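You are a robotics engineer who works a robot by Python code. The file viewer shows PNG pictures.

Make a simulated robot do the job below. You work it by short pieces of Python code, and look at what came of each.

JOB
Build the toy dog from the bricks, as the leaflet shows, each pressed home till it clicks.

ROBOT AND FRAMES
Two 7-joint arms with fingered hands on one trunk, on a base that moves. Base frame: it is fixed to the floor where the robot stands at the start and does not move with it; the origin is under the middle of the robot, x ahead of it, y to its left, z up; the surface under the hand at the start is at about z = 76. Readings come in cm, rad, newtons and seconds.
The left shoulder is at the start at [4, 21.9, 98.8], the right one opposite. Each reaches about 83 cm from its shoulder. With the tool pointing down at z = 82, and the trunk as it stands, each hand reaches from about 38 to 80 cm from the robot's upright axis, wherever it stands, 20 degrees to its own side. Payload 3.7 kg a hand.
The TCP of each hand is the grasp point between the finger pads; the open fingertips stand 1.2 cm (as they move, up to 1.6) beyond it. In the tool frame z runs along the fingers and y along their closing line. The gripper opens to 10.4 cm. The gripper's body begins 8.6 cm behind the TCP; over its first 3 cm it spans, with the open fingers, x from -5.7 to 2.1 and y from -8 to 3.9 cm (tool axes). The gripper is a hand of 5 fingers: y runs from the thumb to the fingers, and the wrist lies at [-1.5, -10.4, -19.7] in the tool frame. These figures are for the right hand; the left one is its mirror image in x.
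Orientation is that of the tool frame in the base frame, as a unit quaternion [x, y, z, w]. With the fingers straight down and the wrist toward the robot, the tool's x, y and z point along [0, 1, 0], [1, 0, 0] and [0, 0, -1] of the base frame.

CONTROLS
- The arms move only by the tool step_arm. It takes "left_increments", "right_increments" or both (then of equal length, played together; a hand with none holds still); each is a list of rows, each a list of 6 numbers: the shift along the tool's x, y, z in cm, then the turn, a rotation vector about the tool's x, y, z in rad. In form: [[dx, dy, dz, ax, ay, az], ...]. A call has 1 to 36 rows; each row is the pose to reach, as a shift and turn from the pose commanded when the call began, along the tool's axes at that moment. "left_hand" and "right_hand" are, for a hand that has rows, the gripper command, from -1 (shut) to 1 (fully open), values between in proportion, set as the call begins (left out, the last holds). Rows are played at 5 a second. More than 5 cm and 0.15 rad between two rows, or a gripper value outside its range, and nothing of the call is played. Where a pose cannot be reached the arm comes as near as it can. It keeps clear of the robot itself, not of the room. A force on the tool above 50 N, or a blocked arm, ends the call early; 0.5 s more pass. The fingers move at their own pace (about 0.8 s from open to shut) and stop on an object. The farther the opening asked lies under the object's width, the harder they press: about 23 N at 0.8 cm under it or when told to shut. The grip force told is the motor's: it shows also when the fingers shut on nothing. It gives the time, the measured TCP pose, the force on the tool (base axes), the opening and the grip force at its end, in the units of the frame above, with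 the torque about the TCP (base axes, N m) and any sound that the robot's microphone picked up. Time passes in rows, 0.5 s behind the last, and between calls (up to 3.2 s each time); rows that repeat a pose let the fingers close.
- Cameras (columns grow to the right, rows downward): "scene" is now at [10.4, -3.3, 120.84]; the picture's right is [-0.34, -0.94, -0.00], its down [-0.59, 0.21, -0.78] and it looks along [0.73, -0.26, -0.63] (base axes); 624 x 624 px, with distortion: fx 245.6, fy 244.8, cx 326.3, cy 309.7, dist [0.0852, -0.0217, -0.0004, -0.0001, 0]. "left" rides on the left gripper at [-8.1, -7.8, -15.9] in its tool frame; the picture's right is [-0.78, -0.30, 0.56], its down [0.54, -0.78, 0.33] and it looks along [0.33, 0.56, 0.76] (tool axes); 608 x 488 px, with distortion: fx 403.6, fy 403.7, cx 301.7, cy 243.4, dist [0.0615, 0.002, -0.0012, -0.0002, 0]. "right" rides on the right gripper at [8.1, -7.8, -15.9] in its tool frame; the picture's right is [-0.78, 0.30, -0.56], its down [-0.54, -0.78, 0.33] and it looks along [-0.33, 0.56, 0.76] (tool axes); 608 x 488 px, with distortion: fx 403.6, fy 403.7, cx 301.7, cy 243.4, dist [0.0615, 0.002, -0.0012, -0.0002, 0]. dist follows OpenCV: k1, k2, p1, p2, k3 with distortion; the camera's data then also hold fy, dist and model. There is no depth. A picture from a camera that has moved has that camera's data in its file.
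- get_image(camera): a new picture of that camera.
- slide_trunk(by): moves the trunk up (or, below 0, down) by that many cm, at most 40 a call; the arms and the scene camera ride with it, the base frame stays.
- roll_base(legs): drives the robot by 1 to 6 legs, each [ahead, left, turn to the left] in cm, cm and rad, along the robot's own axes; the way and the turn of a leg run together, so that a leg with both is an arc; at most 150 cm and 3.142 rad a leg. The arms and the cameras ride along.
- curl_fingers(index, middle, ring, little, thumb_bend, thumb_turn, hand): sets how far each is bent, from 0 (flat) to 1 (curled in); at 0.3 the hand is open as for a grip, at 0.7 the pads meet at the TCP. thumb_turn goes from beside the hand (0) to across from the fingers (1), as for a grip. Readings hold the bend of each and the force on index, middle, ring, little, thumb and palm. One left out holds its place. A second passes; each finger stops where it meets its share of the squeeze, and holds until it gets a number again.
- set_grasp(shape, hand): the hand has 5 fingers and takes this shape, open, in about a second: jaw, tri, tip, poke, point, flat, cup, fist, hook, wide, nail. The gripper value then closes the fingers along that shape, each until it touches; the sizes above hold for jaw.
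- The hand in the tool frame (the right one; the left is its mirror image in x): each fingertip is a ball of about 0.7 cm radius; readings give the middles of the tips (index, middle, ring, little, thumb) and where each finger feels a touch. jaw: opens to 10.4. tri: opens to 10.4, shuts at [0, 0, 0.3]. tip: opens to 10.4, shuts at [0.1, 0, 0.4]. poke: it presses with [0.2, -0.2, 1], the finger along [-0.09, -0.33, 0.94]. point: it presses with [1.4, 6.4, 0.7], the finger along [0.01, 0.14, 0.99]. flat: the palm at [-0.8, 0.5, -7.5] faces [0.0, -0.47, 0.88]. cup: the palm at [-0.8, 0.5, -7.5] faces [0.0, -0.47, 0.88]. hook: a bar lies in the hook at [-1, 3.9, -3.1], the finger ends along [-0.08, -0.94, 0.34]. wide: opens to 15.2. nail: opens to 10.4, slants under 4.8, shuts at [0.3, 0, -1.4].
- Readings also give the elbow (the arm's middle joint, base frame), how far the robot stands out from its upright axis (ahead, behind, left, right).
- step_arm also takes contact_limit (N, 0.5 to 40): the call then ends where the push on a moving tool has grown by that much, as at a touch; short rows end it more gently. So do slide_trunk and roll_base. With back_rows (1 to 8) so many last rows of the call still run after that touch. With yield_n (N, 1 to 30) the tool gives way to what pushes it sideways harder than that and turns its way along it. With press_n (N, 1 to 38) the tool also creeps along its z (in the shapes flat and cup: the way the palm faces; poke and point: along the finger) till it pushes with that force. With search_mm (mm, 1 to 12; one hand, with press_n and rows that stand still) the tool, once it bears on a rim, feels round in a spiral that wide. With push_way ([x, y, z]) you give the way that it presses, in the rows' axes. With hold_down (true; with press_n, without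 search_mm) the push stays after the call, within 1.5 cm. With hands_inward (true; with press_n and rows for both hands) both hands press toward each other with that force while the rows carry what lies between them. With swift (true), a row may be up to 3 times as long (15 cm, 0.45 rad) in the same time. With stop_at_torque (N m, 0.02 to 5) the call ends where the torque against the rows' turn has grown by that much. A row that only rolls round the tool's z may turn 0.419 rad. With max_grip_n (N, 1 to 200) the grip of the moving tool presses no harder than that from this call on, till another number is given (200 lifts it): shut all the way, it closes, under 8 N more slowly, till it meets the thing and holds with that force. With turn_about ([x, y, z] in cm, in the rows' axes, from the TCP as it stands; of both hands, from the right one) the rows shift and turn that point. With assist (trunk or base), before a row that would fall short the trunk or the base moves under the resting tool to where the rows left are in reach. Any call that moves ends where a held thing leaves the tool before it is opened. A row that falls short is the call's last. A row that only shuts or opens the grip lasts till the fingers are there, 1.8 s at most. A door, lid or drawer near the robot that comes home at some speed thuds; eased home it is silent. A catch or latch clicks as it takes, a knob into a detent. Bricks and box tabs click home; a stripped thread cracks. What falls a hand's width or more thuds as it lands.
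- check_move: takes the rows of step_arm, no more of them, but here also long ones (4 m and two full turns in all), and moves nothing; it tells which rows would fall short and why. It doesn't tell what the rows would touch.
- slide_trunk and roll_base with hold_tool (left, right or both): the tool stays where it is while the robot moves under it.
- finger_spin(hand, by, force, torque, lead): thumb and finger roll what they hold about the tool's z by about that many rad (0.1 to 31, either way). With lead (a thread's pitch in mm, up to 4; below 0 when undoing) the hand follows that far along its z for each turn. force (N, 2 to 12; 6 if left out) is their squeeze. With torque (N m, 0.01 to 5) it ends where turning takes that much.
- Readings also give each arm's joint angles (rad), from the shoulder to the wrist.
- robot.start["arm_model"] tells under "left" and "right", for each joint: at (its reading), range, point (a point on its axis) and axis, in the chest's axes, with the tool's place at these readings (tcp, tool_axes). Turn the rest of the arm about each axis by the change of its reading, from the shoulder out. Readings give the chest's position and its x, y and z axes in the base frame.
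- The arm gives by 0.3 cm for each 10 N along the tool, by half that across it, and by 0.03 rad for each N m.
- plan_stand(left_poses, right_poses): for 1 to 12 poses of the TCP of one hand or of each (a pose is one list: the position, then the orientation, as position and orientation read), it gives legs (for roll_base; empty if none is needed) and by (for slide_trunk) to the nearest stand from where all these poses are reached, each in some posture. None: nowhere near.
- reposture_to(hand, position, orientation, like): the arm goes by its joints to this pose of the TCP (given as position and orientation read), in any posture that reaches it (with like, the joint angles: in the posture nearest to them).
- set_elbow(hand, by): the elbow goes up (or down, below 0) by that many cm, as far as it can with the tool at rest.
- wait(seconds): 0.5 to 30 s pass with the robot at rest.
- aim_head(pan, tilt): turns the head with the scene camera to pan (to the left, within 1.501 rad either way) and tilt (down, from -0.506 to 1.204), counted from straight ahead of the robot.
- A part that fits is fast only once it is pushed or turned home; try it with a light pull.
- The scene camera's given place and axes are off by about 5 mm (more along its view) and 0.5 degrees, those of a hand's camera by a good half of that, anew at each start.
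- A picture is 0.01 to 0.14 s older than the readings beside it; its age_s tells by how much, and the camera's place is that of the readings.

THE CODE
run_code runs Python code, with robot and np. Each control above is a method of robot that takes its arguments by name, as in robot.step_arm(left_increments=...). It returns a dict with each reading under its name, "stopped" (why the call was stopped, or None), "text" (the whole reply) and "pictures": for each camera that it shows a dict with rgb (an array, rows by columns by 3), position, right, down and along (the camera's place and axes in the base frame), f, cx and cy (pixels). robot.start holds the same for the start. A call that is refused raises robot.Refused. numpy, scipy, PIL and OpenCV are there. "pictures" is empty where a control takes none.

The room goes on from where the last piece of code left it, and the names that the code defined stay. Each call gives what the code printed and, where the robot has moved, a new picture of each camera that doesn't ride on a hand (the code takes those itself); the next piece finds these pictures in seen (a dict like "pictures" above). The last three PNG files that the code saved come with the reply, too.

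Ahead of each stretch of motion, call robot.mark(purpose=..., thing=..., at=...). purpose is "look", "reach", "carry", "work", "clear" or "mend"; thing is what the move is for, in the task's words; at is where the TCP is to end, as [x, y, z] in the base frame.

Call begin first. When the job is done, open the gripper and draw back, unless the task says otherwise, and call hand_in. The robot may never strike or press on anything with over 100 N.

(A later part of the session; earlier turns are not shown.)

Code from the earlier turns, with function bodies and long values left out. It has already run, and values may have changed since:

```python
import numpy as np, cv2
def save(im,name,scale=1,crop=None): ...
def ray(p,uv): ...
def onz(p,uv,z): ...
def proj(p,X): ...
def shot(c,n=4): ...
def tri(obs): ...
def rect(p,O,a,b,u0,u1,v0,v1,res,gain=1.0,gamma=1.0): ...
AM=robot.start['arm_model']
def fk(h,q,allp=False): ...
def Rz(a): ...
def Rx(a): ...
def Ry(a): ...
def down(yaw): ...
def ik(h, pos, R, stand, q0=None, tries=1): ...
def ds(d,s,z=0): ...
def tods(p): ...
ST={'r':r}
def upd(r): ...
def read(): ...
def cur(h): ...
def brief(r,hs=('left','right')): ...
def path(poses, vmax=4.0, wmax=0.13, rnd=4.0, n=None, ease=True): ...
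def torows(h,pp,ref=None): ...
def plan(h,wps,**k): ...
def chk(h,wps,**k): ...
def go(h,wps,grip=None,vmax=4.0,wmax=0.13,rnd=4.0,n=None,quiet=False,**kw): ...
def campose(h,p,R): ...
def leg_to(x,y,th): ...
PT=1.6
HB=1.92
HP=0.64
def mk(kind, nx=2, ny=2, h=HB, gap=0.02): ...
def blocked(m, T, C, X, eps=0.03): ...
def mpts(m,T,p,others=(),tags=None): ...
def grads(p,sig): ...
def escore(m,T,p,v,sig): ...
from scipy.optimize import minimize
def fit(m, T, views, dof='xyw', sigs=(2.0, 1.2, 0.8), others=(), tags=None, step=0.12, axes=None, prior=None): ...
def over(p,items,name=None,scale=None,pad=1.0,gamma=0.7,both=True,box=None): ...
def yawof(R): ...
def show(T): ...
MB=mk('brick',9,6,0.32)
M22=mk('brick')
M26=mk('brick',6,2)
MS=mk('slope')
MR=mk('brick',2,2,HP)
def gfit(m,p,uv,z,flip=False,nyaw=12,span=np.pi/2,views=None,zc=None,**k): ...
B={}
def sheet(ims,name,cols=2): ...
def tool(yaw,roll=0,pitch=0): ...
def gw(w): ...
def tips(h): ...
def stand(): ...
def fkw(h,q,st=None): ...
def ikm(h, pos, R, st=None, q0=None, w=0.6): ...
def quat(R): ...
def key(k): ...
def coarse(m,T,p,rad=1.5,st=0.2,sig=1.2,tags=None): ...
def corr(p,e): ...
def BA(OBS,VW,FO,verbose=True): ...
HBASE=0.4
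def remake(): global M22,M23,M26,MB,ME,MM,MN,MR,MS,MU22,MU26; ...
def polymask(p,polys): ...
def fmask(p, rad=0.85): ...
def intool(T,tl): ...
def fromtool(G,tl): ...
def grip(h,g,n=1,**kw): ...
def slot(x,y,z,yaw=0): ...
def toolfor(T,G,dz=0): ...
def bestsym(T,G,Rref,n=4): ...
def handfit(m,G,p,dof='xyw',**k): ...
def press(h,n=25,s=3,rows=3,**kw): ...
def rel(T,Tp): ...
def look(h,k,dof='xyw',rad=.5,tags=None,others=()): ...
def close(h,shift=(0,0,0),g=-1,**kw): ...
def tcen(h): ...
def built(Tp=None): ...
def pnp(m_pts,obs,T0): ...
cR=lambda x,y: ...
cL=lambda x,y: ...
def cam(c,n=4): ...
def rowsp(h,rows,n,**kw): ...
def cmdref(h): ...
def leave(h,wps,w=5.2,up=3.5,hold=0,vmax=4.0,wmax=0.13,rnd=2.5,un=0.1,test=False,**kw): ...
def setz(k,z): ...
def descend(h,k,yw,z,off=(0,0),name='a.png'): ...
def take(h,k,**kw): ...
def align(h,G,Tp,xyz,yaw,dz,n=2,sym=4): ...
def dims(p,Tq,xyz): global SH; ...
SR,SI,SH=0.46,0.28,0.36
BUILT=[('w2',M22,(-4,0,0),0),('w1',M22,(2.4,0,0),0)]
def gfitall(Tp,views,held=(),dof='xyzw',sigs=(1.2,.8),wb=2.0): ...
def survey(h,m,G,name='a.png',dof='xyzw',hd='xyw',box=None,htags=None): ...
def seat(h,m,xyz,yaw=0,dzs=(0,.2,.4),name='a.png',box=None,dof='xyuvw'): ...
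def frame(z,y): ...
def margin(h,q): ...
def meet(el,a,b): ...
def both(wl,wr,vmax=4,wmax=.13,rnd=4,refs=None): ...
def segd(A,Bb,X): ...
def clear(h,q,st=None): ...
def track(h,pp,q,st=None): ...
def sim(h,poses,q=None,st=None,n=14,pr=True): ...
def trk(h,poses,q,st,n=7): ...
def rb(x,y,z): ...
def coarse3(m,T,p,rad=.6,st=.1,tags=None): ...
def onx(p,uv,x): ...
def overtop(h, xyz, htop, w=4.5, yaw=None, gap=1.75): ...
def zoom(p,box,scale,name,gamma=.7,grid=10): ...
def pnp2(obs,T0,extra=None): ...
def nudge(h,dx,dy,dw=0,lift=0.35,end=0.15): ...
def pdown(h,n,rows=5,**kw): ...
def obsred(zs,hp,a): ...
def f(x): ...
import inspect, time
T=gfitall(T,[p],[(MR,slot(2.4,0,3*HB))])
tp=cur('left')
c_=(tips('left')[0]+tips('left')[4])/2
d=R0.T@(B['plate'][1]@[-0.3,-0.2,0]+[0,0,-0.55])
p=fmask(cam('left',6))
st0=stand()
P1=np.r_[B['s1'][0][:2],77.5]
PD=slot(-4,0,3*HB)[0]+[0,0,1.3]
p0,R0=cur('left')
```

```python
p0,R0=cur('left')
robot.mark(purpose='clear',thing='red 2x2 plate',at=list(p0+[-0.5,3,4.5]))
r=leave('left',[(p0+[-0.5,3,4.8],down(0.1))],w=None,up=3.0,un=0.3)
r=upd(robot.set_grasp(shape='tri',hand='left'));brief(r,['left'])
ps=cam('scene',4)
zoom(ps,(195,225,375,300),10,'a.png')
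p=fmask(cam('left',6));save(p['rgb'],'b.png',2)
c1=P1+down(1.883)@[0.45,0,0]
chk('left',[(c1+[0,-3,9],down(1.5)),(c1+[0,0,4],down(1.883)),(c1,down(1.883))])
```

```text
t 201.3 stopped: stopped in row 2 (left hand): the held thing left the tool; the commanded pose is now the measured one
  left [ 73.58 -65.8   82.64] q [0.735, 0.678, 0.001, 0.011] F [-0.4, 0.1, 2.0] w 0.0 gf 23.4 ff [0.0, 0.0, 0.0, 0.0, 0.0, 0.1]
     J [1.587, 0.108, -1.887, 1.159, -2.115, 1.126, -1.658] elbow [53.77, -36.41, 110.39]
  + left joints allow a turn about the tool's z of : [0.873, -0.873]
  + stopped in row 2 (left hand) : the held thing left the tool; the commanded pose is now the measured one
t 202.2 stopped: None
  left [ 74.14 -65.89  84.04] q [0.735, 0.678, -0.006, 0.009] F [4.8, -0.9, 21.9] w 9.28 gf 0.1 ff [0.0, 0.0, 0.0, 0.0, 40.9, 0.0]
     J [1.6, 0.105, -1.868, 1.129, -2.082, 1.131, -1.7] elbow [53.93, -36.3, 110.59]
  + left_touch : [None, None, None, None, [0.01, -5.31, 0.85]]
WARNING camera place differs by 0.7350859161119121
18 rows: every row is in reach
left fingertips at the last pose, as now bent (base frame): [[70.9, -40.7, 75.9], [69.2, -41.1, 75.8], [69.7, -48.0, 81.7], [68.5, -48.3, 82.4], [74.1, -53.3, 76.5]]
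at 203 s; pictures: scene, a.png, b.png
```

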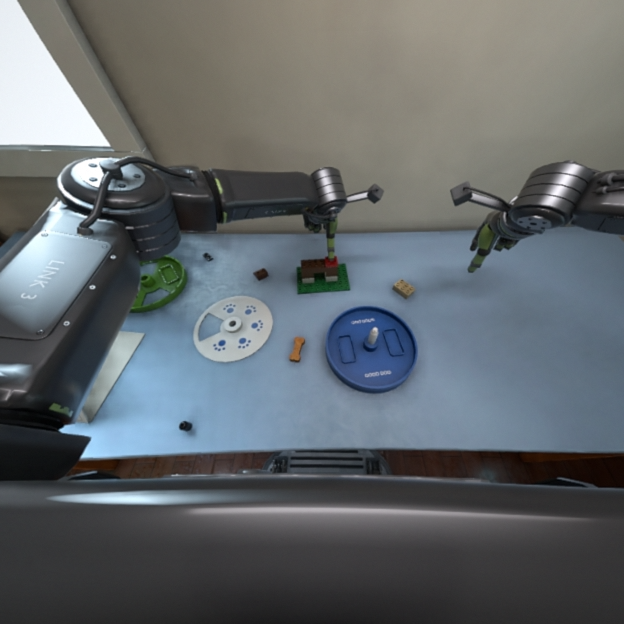

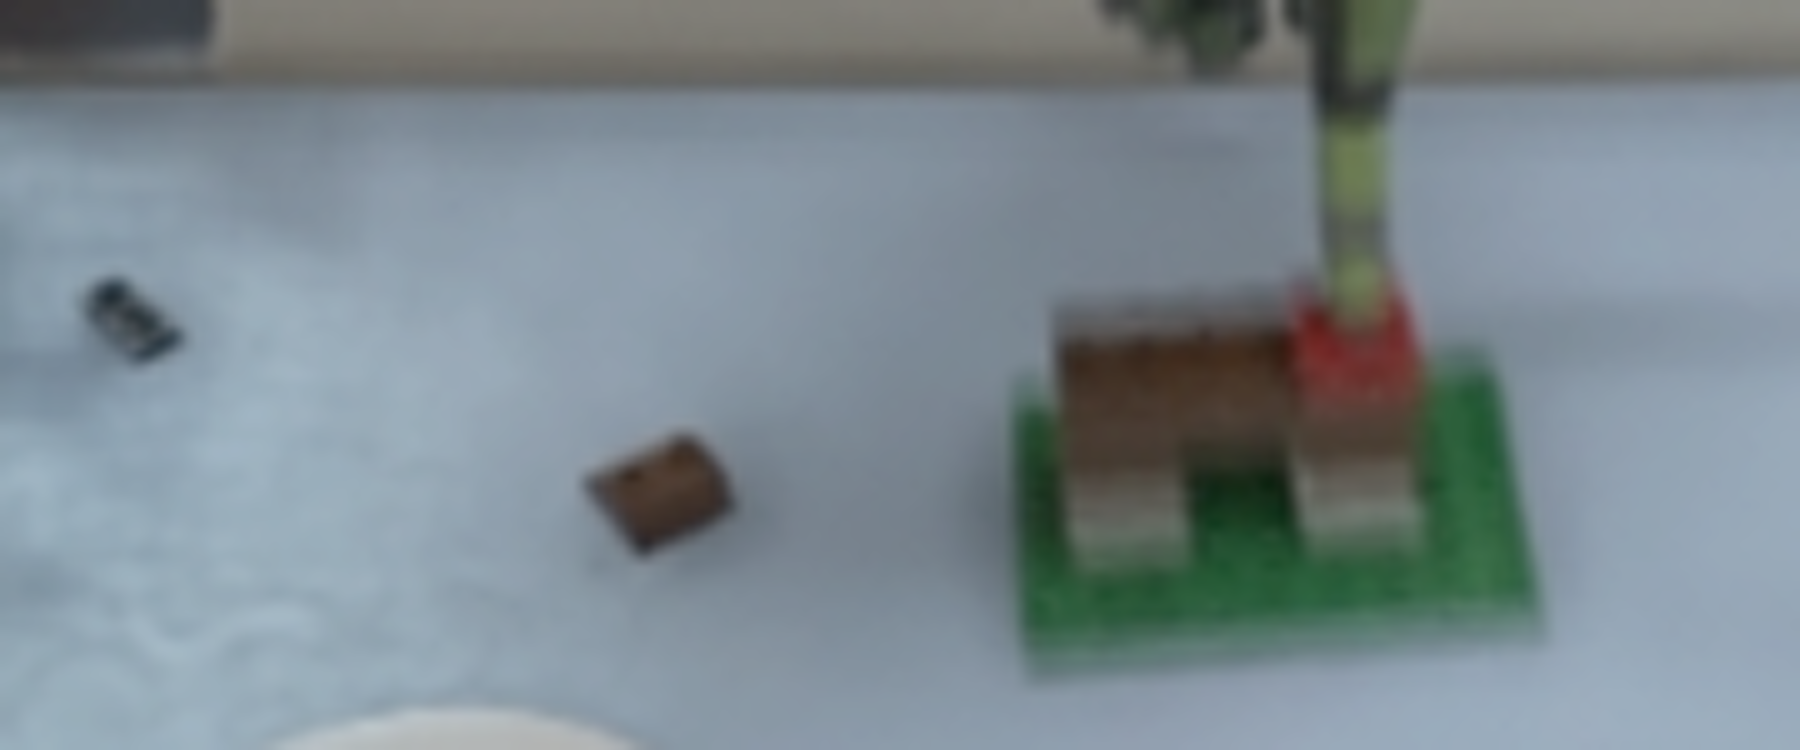

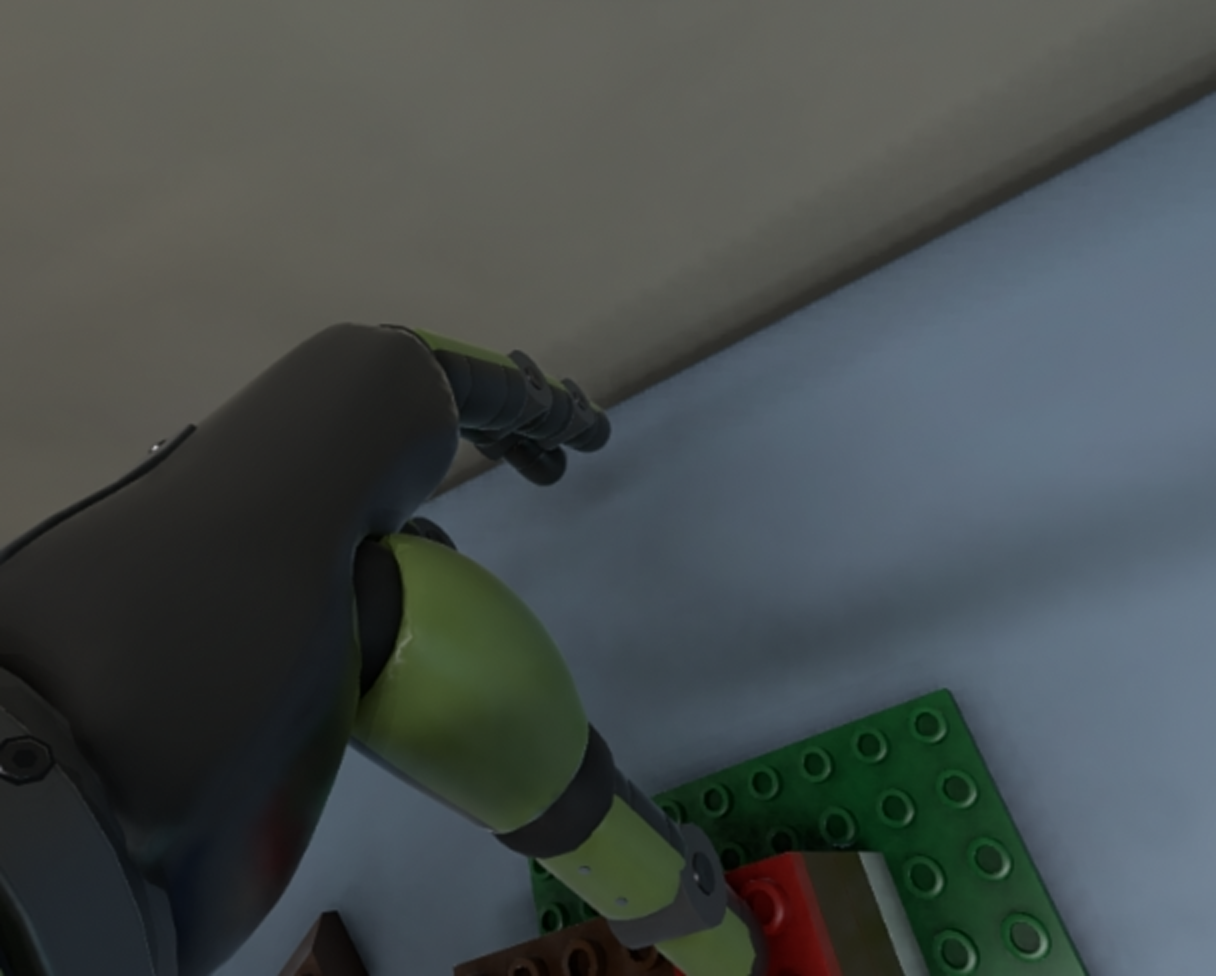

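```python
g=robot.get_image(camera='left');print([k for k in g.keys()])
if 'left_position' in g: upd(g);brief(g,['left'])
else:
    r=upd(robot.wait(seconds=0.5));brief(r,['left'])
print(tips('left'))
ps=cam('scene',6);p=fmask(cam('left',6))
T0=B['plate'];best=None
for dx in np.arange(-9,-2,0.4):
  for dy in np.arange(-2,2.1,0.4):
    for dw in (-.1,-.05,0,.05,.1):
        T=(T0[0]+[dx,dy,0],Rz(dw)@T0[1]);v=mpts(MB,T,ps,(),[0]);s_=escore(MB,T,ps,v,1.0)
        if best is None or s_>best[0]:best=(s_,T)
T=best[1];print(show(T));T=coarse(MB,T,p,rad=.8,st=.1);T=gfitall(T,[p],dof='xyw');print(show(T),T[0]-T0[0])
over(ps,[(MB,T)]+built(T),'a.png',scale=8,box=(280,240,365,305));over(p,[(MB,T)]+built(T),'b.png',scale=2,box=(200,300,608,488))
Tnew=T
```

```text
['stopped', 'text', 'taken', 'pictures']
t 203.3 stopped: None
  left [ 73.69 -65.91  83.35] q [0.736, 0.677, -0.008, 0.002] F [-0.3, 0.2, 15.8] w 10.18 gf 0.0 ff [0.0, 0.0, 0.1, 0.0, 38.9, 0.1]
     J [1.592, 0.103, -1.871, 1.131, -2.077, 1.131, -1.702] elbow [53.7, -36.3, 110.4]
  + left_mean force : [1.84, 0.6, 13.53]
  + left_touch : [None, None, None, None, [0.09, -7.17, 0.02]]
  + right_mean force : [-0.24, 0.17, 0.17]
[[-0.85  5.81  0.34]
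 [ 0.92  5.85  0.38]
 [ 2.42 -0.68 -5.5 ]
 [ 3.56 -0.82 -6.22]
 [ 0.04 -6.97 -0.31]]
[ 66.66 -63.16  75.99] yaw -1.747 tilt [0. 0.]
[ 66.94 -62.91  75.99] yaw -1.749 tilt [0. 0.] [-6.72  0.65  0.  ]
a.png box 280 240 365 305 scale 8
b.png box 200 300 608 488 scale 2
at 203 s; pictures: scene, a.png, b.png
```

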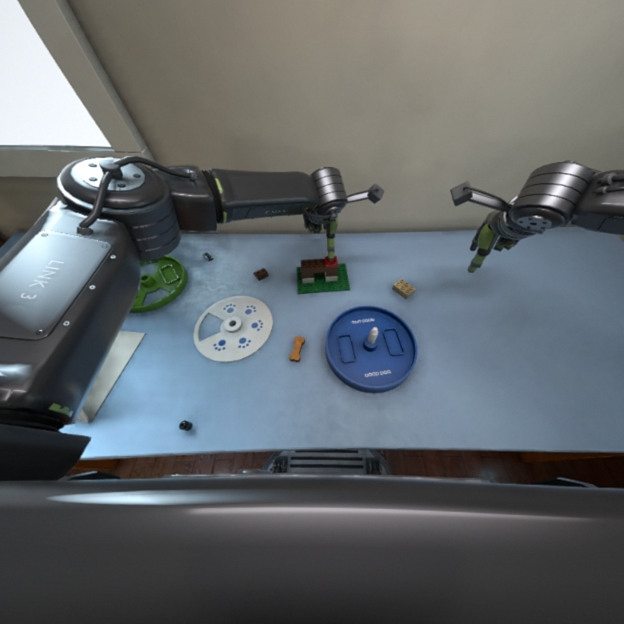

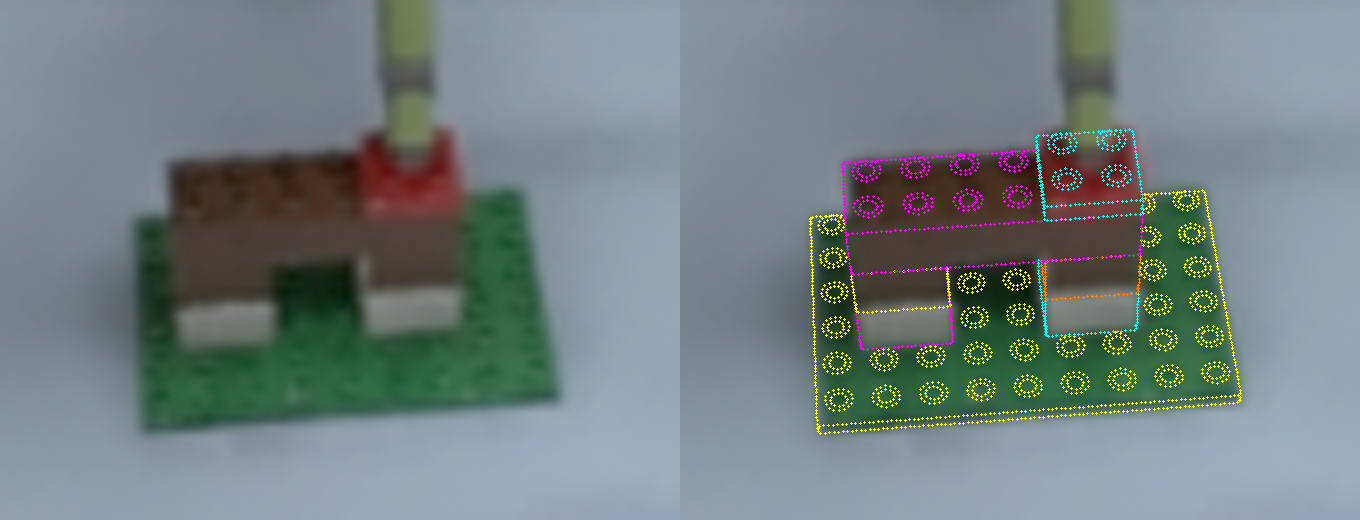

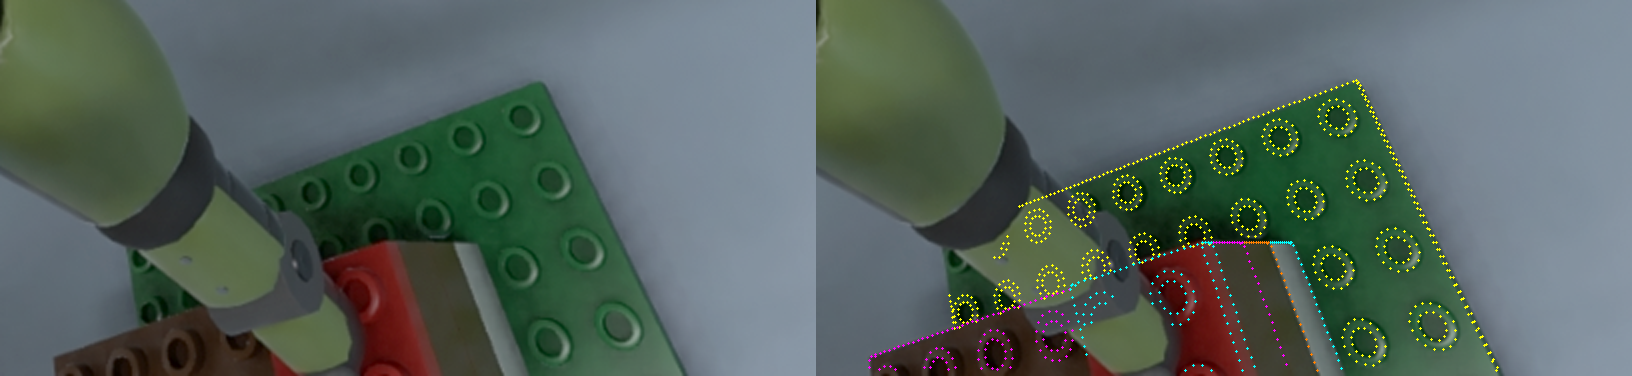

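```python
def must(r):
    if r is None or r['stopped']: raise RuntimeError('stopped: %s'%(r and r['stopped']))
    return r
p0,R0=cur('left');d=np.array([5.0,-0.45,0])
robot.mark(purpose='mend',thing='baseplate',at=list(p0+d))
pp=[(p0+d*t,R0) for t in(.08,.25,.45,.65,.83,.95,1.0)]+[(p0+d+[0,0,z],R0) for z in(.5,1.3,2.5,3.6,4.2)]
r=upd(robot.step_arm(left_increments=torows('left',pp)));brief(r,['left']);must(r)
ps=cam('scene',6);p=fmask(cam('left',6))
T0=Tnew;best=None
for dx in np.arange(-1,6.5,0.4):
  for dy in np.arange(-2,2.1,0.4):
    for dw in (-.1,-.05,0,.05,.1,.15):
        T=(T0[0]+[dx,dy,0],Rz(dw)@T0[1]);v=mpts(MB,T,ps,(),[0]);s_=escore(MB,T,ps,v,1.0)
        if best is None or s_>best[0]:best=(s_,T)
T=best[1];print(show(T));T=coarse(MB,T,p,rad=.8,st=.1);T=gfitall(T,[p],dof='xyw');print(show(T),T[0]-B['plate'][0])
over(ps,[(MB,T)]+built(T),'a.png',scale=8,box=(280,230,365,295));over(p,[(MB,T)]+built(T),'b.png',scale=2,box=(100,250,508,488))
Tnew=T
```

```text
t 206.3 stopped: None
  left [ 78.72 -66.38  86.83] q [0.734, 0.679, 0.001, 0.007] F [0.1, 0.0, 0.0] w 10.18 gf 0.0 ff [0.0, 0.1, 0.1, 0.0, 0.0, 0.0]
     J [1.609, 0.028, -1.827, 0.864, -1.993, 1.093, -1.92] elbow [53.03, -38.52, 111.15]
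  + left joints allow a turn about the tool's z of : [0.698, -0.524]
[ 73.14 -63.71  75.99] yaw -1.599 tilt [0. 0.]
[ 74.36 -64.18  75.99] yaw -1.765 tilt [0. 0.] [ 0.7  -0.61  0.  ]
a.png box 280 230 365 295 scale 8
b.png box 100 250 508 488 scale 2
at 206 s; pictures: scene, a.png, b.png
```

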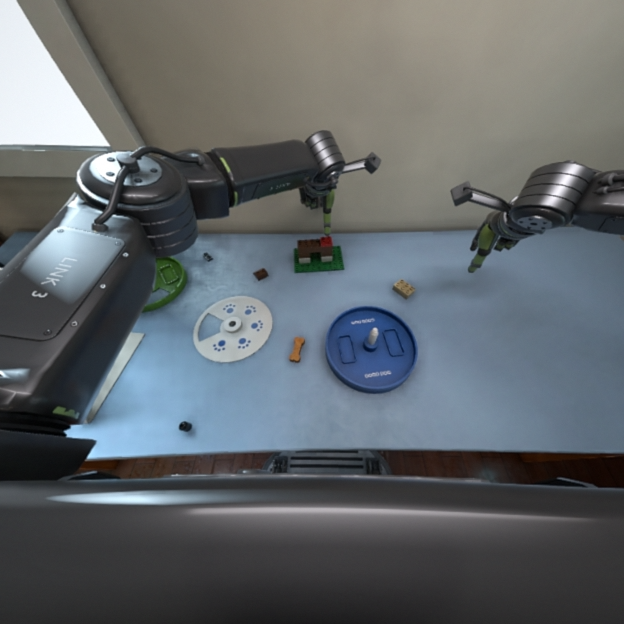

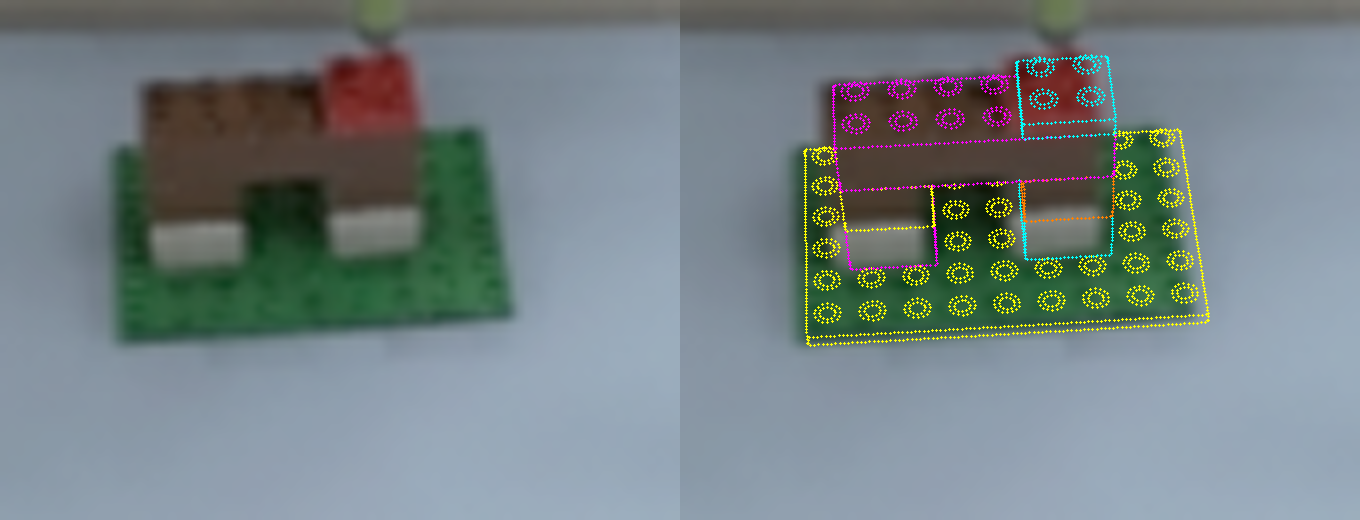

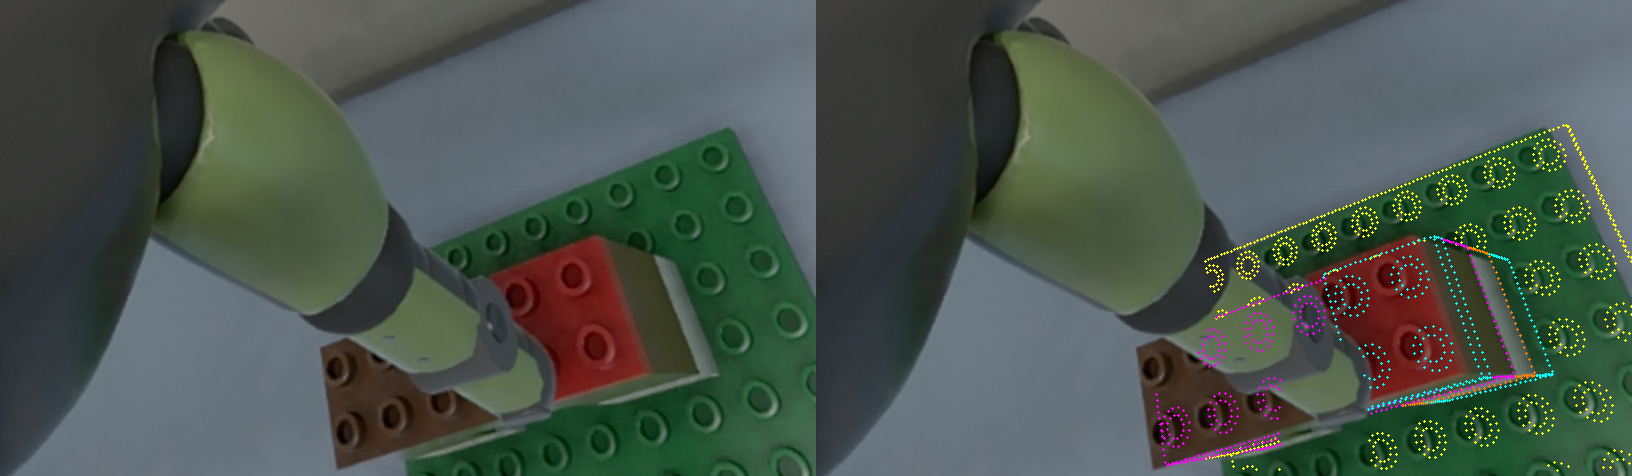

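```python
def findplate(T0,views,rad=1.0,dws=(-.08,-.04,0,.04,.08),held=(),dof='xyzw'):
    p=views[0];best=None
    its=[(MB,T0)]+built(T0);vs=[mpts(m,Ti,p,[o for j,o in enumerate(its) if j!=i and j>0]+list(held)) for i,(m,Ti) in enumerate(its)]
    for dw in dws:
      for dx in np.arange(-rad,rad+.01,0.2):
        for dy in np.arange(-rad,rad+.01,0.2):
            T=(T0[0]+[dx,dy,0],Rz(dw)@T0[1]);s_=escore(MB,T,p,vs[0],1.5)
            if best is None or s_>best[0]:best=(s_,T)
    return gfitall(best[1],views,held,dof)
T=findplate((np.array([74.3,-63.5,76.05]),Rz(-1.73)),[p]);print(show(T))
over(ps,[(MB,T)]+built(T),'a.png',scale=8,box=(280,230,365,295));over(p,[(MB,T)]+built(T),'b.png',scale=2,box=(200,300,560,488))
B['plate']=T
T2,s_=fit(MS,B['s1'],[ps],'xyw',sigs=(1.2,.8));print(show(T2),s_,show(B['s1']))
c1=P1+down(1.883)@[0.45,0,0];p0,R0=cur('left')
wps=[(np.array([76,-56,87.5]),down(0.9)),(c1+[0,0,6],down(1.883)),(c1+[0,0,3.2],down(1.883))]
chk('left',wps+[(c1,down(1.883))]);sim('left',[(p0,R0)]+wps+[(c1,down(1.883))],n=24)
```

```text
[ 74.49 -63.72  76.08] yaw -1.747 tilt [0. 0.]
a.png box 280 230 365 295 scale 8
b.png box 200 300 560 488 scale 2
[ 72.84 -46.52  76.17] yaw 0.290 tilt [0. 0.] 0.3054731231144325 [ 72.65 -46.43  76.17] yaw 0.312 tilt [0. 0.]
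19 rows: every row is in reach
left fingertips at the last pose, as now bent (base frame): [[71.3, -40.7, 77.2], [69.6, -41.2, 77.1], [70.0, -47.9, 83.0], [69.0, -48.4, 83.7], [74.0, -52.1, 77.3]]
left err 0.00 margin 0.05 clear leaflet/table/peg [13.36  2.   25.94] q [ 1.42  0.04 -1.85  0.57 -1.7   1.87 -0.46] elbow [ 61.   -22.95 104.97]
at 206 s; pictures: scene, a.png, b.png
```

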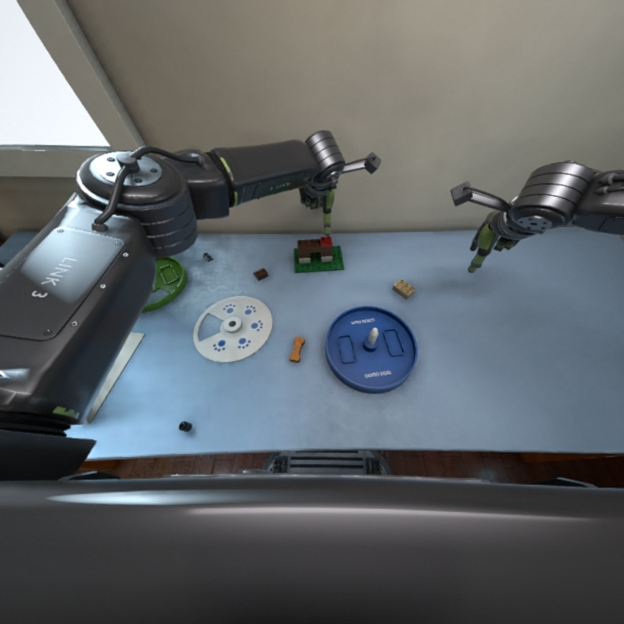

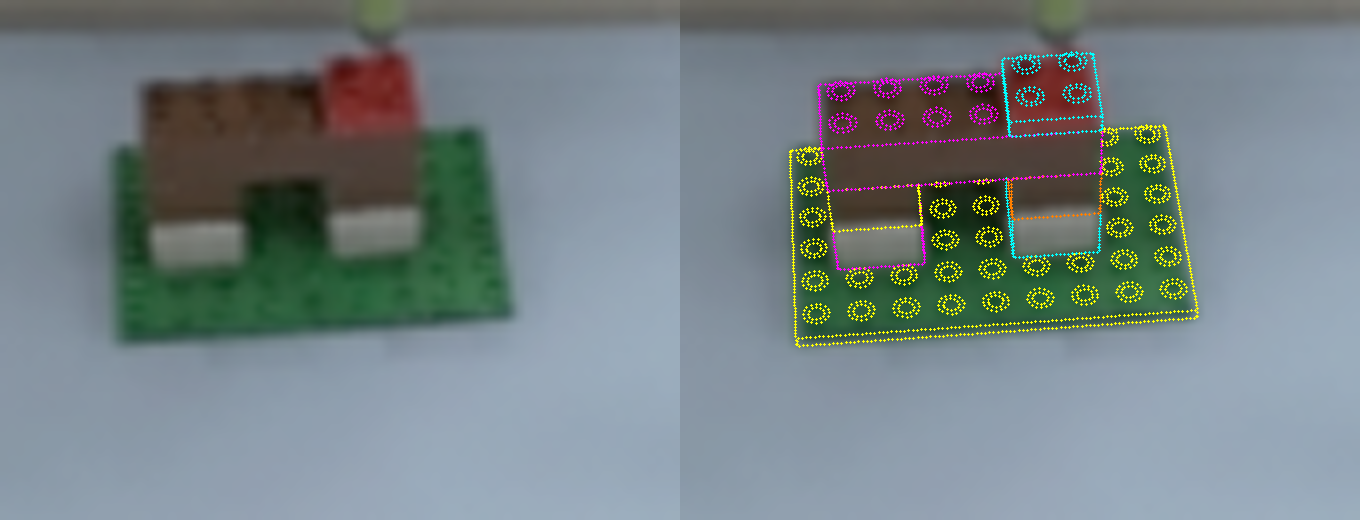

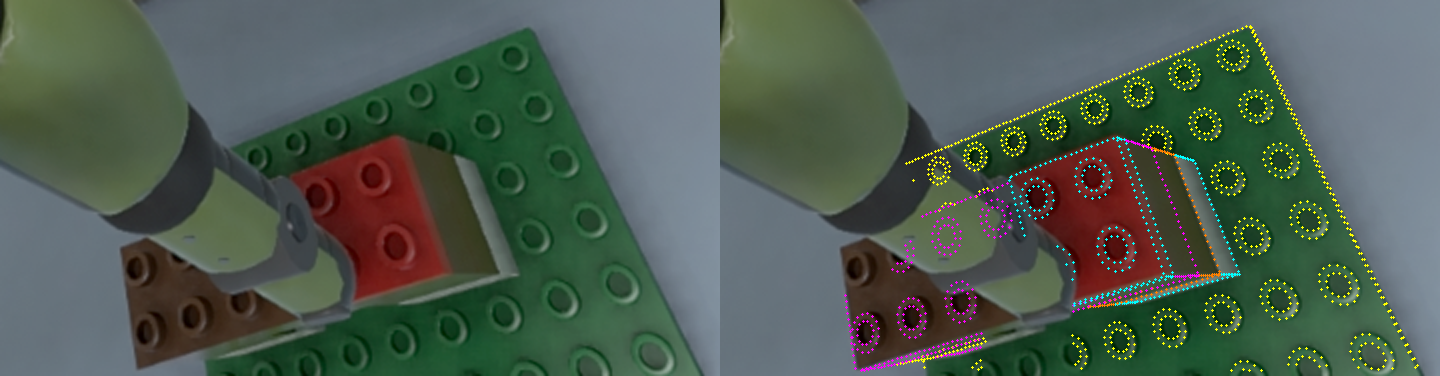

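```python
B['s1']=(np.array([72.75,-46.47,76.1]),Rz(.30))
c1=np.r_[B['s1'][0][:2],77.4]+down(1.871)@[0.45,0,0]
robot.mark(purpose='reach',thing='tail slope',at=list(c1))
wps=[(np.array([76,-56,87.5]),down(0.9)),(c1+[0,0,6.5],down(1.871)),(c1+[0,0,4.0],down(1.871))]
r=must(go('left',wps,grip=gw(5.3)))
p,T=look('left','s1',rad=.6);over(p,[(MS,T)],'a.png',scale=6,pad=1.5)
print(tips('left'))
```

```text
t 210.3 stopped: None
  left [ 72.29 -46.51  81.29] q [-0.147, 0.989, 0.002, 0.002] F [0.3, -0.5, -0.1] w 5.28 gf 0.0 ff [0.0, 0.0, 0.0, 0.0, 0.0, 0.0]
     J [1.48, 0.112, -1.777, 0.705, -1.728, 1.953, -0.428] elbow [53.7, -36.09, 107.34]
  + left joints allow a turn about the tool's z of : [2.618, -0.175]
s1 [ 72.99 -46.3   76.1 ] yaw 0.390 tilt [0. 0.] score 0.219 moved [0.24 0.17 0.  ] in tool [-0.71 -0.02  5.19]
a.png box 285 254 433 394 scale 6
[[-0.84  3.38  0.38]
 [ 0.84  3.23  0.47]
 [ 2.42 -0.68 -5.5 ]
 [ 3.59 -0.82 -6.06]
 [-0.03 -3.42  0.3 ]]
at 210 s; pictures: scene, a.png
```

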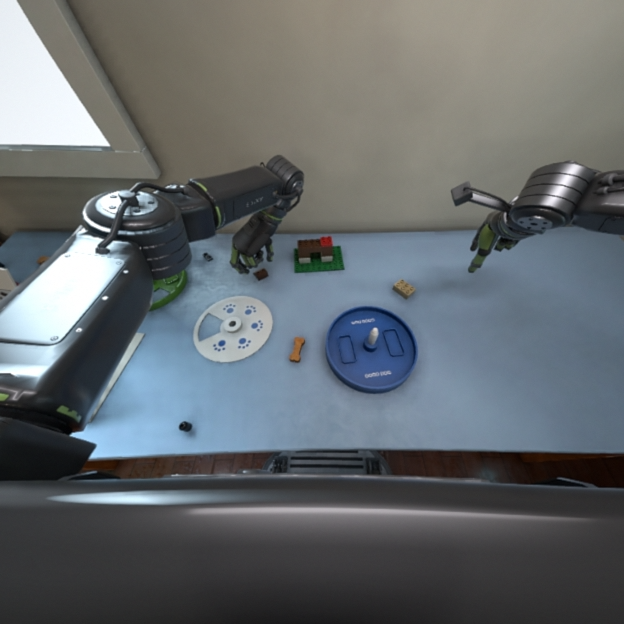

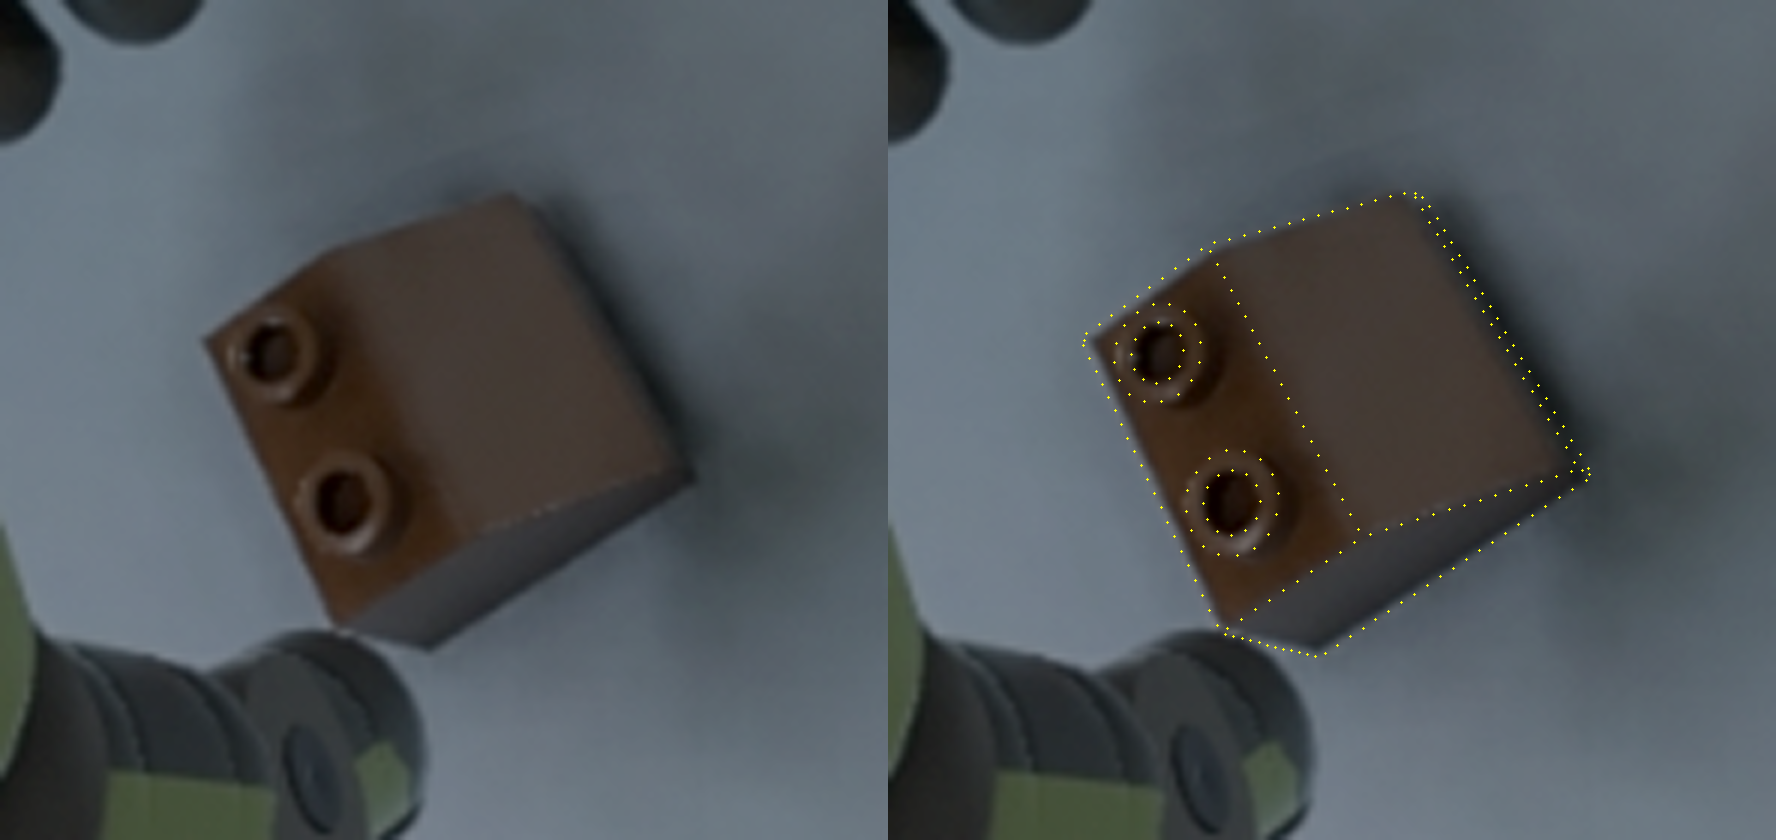

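```python
print(PT,HB,HP,SH,SR,SI,HBASE)
T1=T;p_s1=p
def mkd(kind,nx=2,ny=2,h=None,gap=.02,sh=.36,sr=.46,si=.28):
    global SH,SR,SI
    o=(SH,SR,SI);SH,SR,SI=sh,sr,si;m=mk(kind,nx,ny,HB if h is None else h,gap);SH,SR,SI=o;return m
def cost(x,sig):
    m=mkd('slope',gap=x[4],sh=x[5],sr=x[6],si=x[7]);Tx=(T1[0]+[x[0],x[1],x[2]],Rz(x[3]/2)@T1[1]);v=mpts(m,Tx,p)
    return -escore(m,Tx,p,v,sig)/v.sum()+0.02*x[2]**2
x=np.array([0,0,0,0,.06,.4,.46,.28])
for sig in(1.2,.8,.6):
    s_=minimize(cost,x,args=(sig,),method='Nelder-Mead',options=dict(initial_simplex=np.vstack([x,x+np.eye(8)*.04]),xatol=2e-3,fatol=1e-5,maxfev=1500));x=s_.x;print(x.round(3),s_.fun)
m=mkd('slope',gap=x[4],sh=x[5],sr=x[6],si=x[7]);Tx=(T1[0]+[x[0],x[1],x[2]],Rz(x[3]/2)@T1[1]);over(p,[(m,Tx)],'a.png',scale=7,pad=1.2);print(show(Tx))
```

```text
1.6 1.92 0.64 0.36 0.46 0.28 0.4
[-0.01 -0.02 -0.02  0.    0.07  0.45  0.51  0.26] -0.25811919510948045
[ 0.   -0.02 -0.03  0.    0.07  0.45  0.49  0.27] -0.2378172408808092
[ 0.02 -0.02 -0.01 -0.01  0.07  0.41  0.47  0.28] -0.21645018709464856
a.png box 293 262 425 386 scale 7
[ 73.01 -46.32  76.09] yaw 0.387 tilt [0. 0.]
at 210 s; pictures: a.png
```

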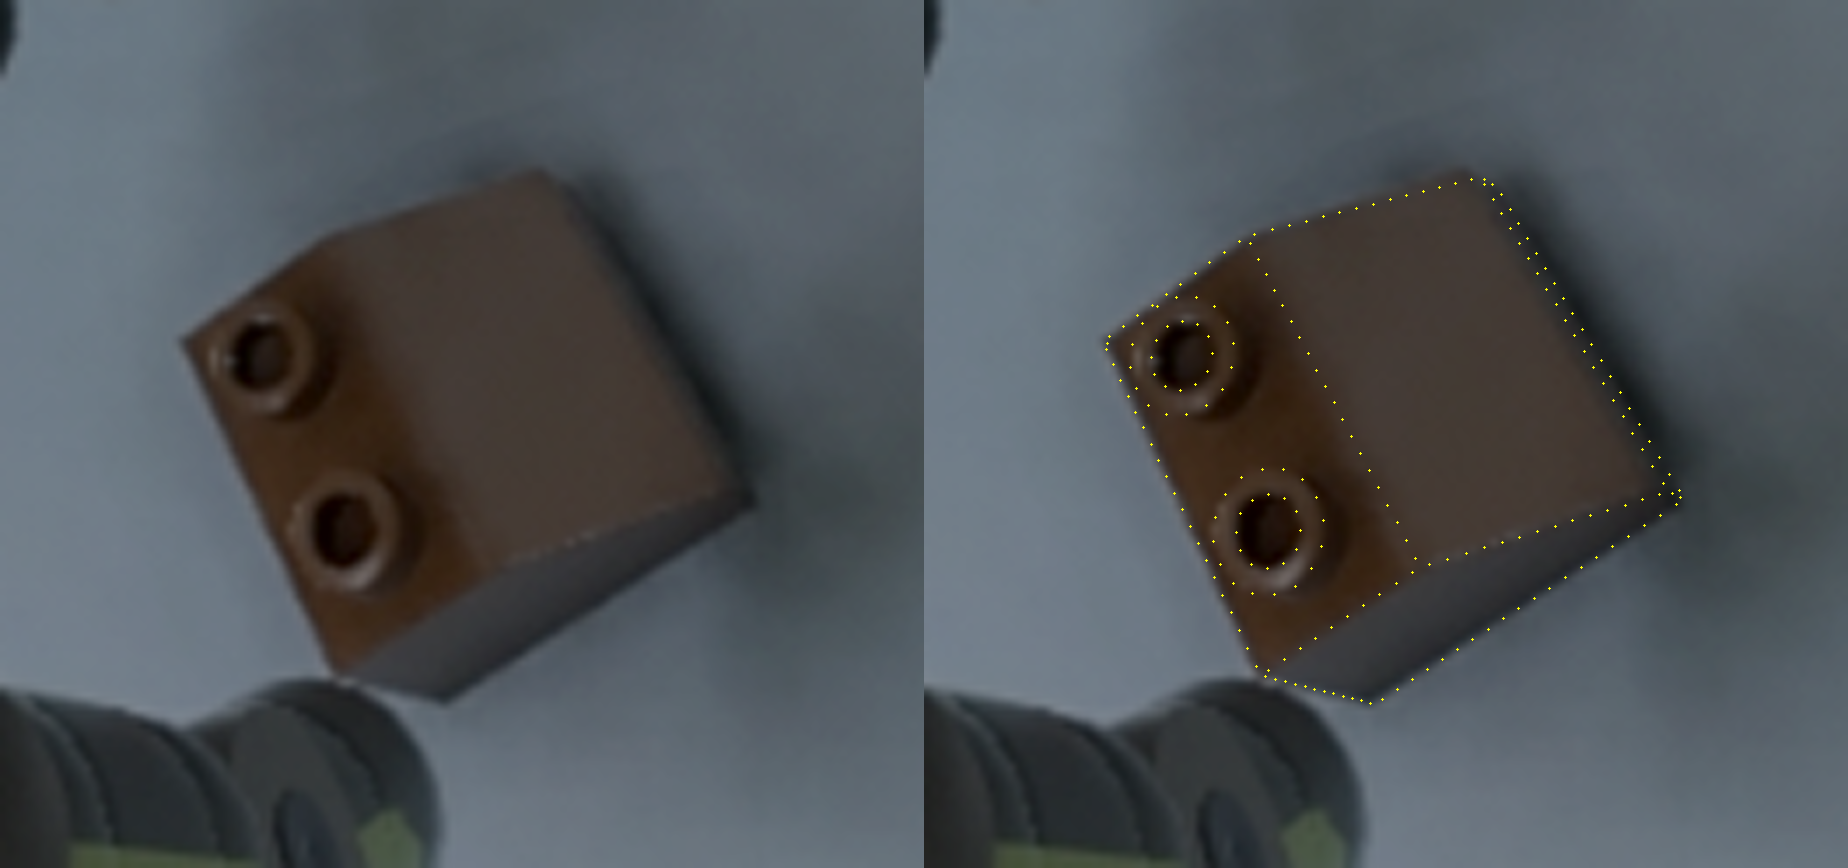

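```python
src=inspect.getsource(mk).replace('gap=0.02','gap=0.06').replace('lip=0.34','lip=0.55');exec(src,globals())
SH,SR,SI=.43,.47,.275;remake()
mm={'w2':M22,'w1':M22,'b2':M22,'b1':M22,'long':M26,'red':MR};BUILT[:]=[(n,mm[n],x,w) for n,_,x,w in BUILT]
T,s_=fit(MS,Tx,[p],'xyw',sigs=(1.0,.7));print(show(T),s_);B['s1']=T
yw=yawof(T[1])+np.pi/2;R=down(yw);c=np.r_[T[0][:2],0]+R@[.42,.08,0]
wp=[(c+[0,0,79.8],R),(c+[0,0,77.45],R)]
ck=chk('left',wp,vmax=1.7,rnd=1.0)
if 'every row' in ck['text']:
    r=must(go('left',wp,vmax=1.7,rnd=1.0));p,T=look('left','s1',rad=.3);B['s1']=T;over(p,[(MS,T)],'a.png',scale=4,pad=2.5);print(tips('left'),show(intool(T,cur('left'))))
```

```text
[ 73.01 -46.33  76.09] yaw 0.383 tilt [0. 0.] 0.22936969829860743
4 rows: every row is in reach
left fingertips at the last pose, as now bent (base frame): [[72.2, -43.0, 77.1], [70.5, -43.7, 77.1], [70.6, -48.0, 83.1], [69.6, -48.5, 83.7], [73.9, -49.6, 77.3]]
t 211.3 stopped: None
  left [ 72.48 -46.64  77.43] q [-0.192, 0.981, -0.001, -0.001] F [0.5, -0.1, -0.5] w 5.28 gf 0.0 ff [0.0, 0.0, 0.1, 0.0, 0.1, 0.0]
     J [1.396, 0.002, -1.789, 0.435, -1.737, 1.895, -0.483] elbow [52.24, -39.44, 104.34]
  + left joints allow a turn about the tool's z of : [2.618, 0.0]
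s1 [ 72.94 -46.43  76.09] yaw 0.383 tilt [0. 0.] score 0.232 moved [-0.07 -0.1   0.  ] in tool [-0.51  0.03  1.34]
a.png box 219 212 420 409 scale 4
[[-0.84  3.38  0.38]
 [ 0.84  3.23  0.47]
 [ 2.42 -0.68 -5.5 ]
 [ 3.59 -0.82 -6.06]
 [-0.03 -3.42  0.3 ]] [-0.51  0.03  1.34] yaw -3.138 tilt [ 0. -0.]
at 211 s; pictures: scene, a.png
```

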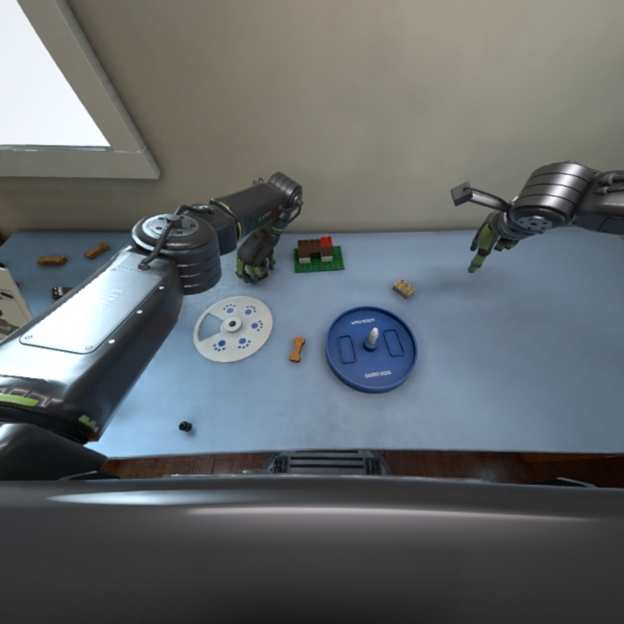

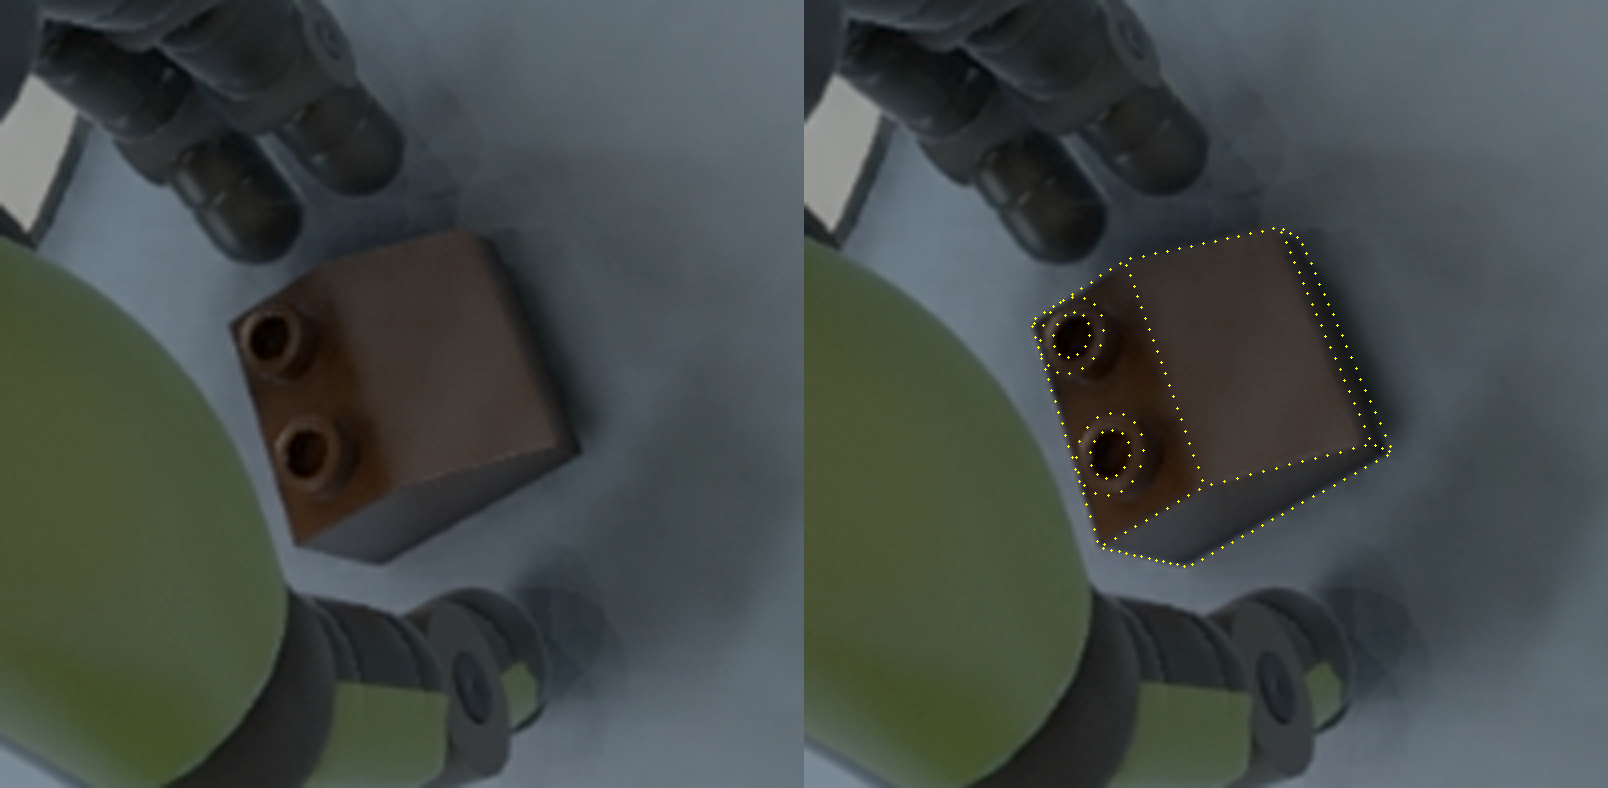

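```python
G=take('left','s1');print(tips('left'))
p=fmask(cam('left',6));G,Th,s_=handfit(MS,G,p,'xyzuvw');print(show(G),s_);G3,Th3,s3=handfit(MS,intool(B['s1'],cur('left')),p,'xyw');print(show(G3),s3)
over(p,[(MS,Th3)],'a.png',scale=5,pad=1.8)
ps=cam('scene',6);zoom(ps,(0,225,160,345),8,'b.png')
```

```text
t 213.8 stopped: None
  left [ 72.48 -46.64  77.45] q [-0.192, 0.981, -0.001, 0.0] F [0.9, 0.5, 2.3] w 2.43 gf 22.5 ff [11.3, 10.6, 0.1, 0.1, 22.2, 0.0]
     J [1.396, 0.003, -1.789, 0.438, -1.737, 1.895, -0.48] elbow [52.24, -39.44, 104.34]
  + left_mean force : [-0.03, 0.0, 0.27]
  + left_touch : [[-0.91, 1.59, 0.42], [0.88, 1.65, 0.41], None, None, [-0.11, -1.56, 0.3]]
  + right_mean force : [-0.14, 0.03, 0.09]
  + left joints allow a turn about the tool's z of : [2.618, 0.0]
G [-0.46 -0.02  1.36] yaw -3.124 touch centre 0.03
[[-0.96  2.03  0.36]
 [ 0.87  2.01  0.5 ]
 [ 2.48 -0.56 -6.4 ]
 [ 3.67 -0.68 -6.88]
 [ 0.04 -2.02  0.25]]
[-0.46 -0.05  1.39] yaw -3.134 tilt [0.01 0.02] 0.2055599725495443
[-0.46 -0.02  1.36] yaw -3.125 tilt [ 0. -0.] 0.20387062269300904
a.png box 235 230 404 394 scale 5
at 214 s; pictures: scene, a.png, b.png
```

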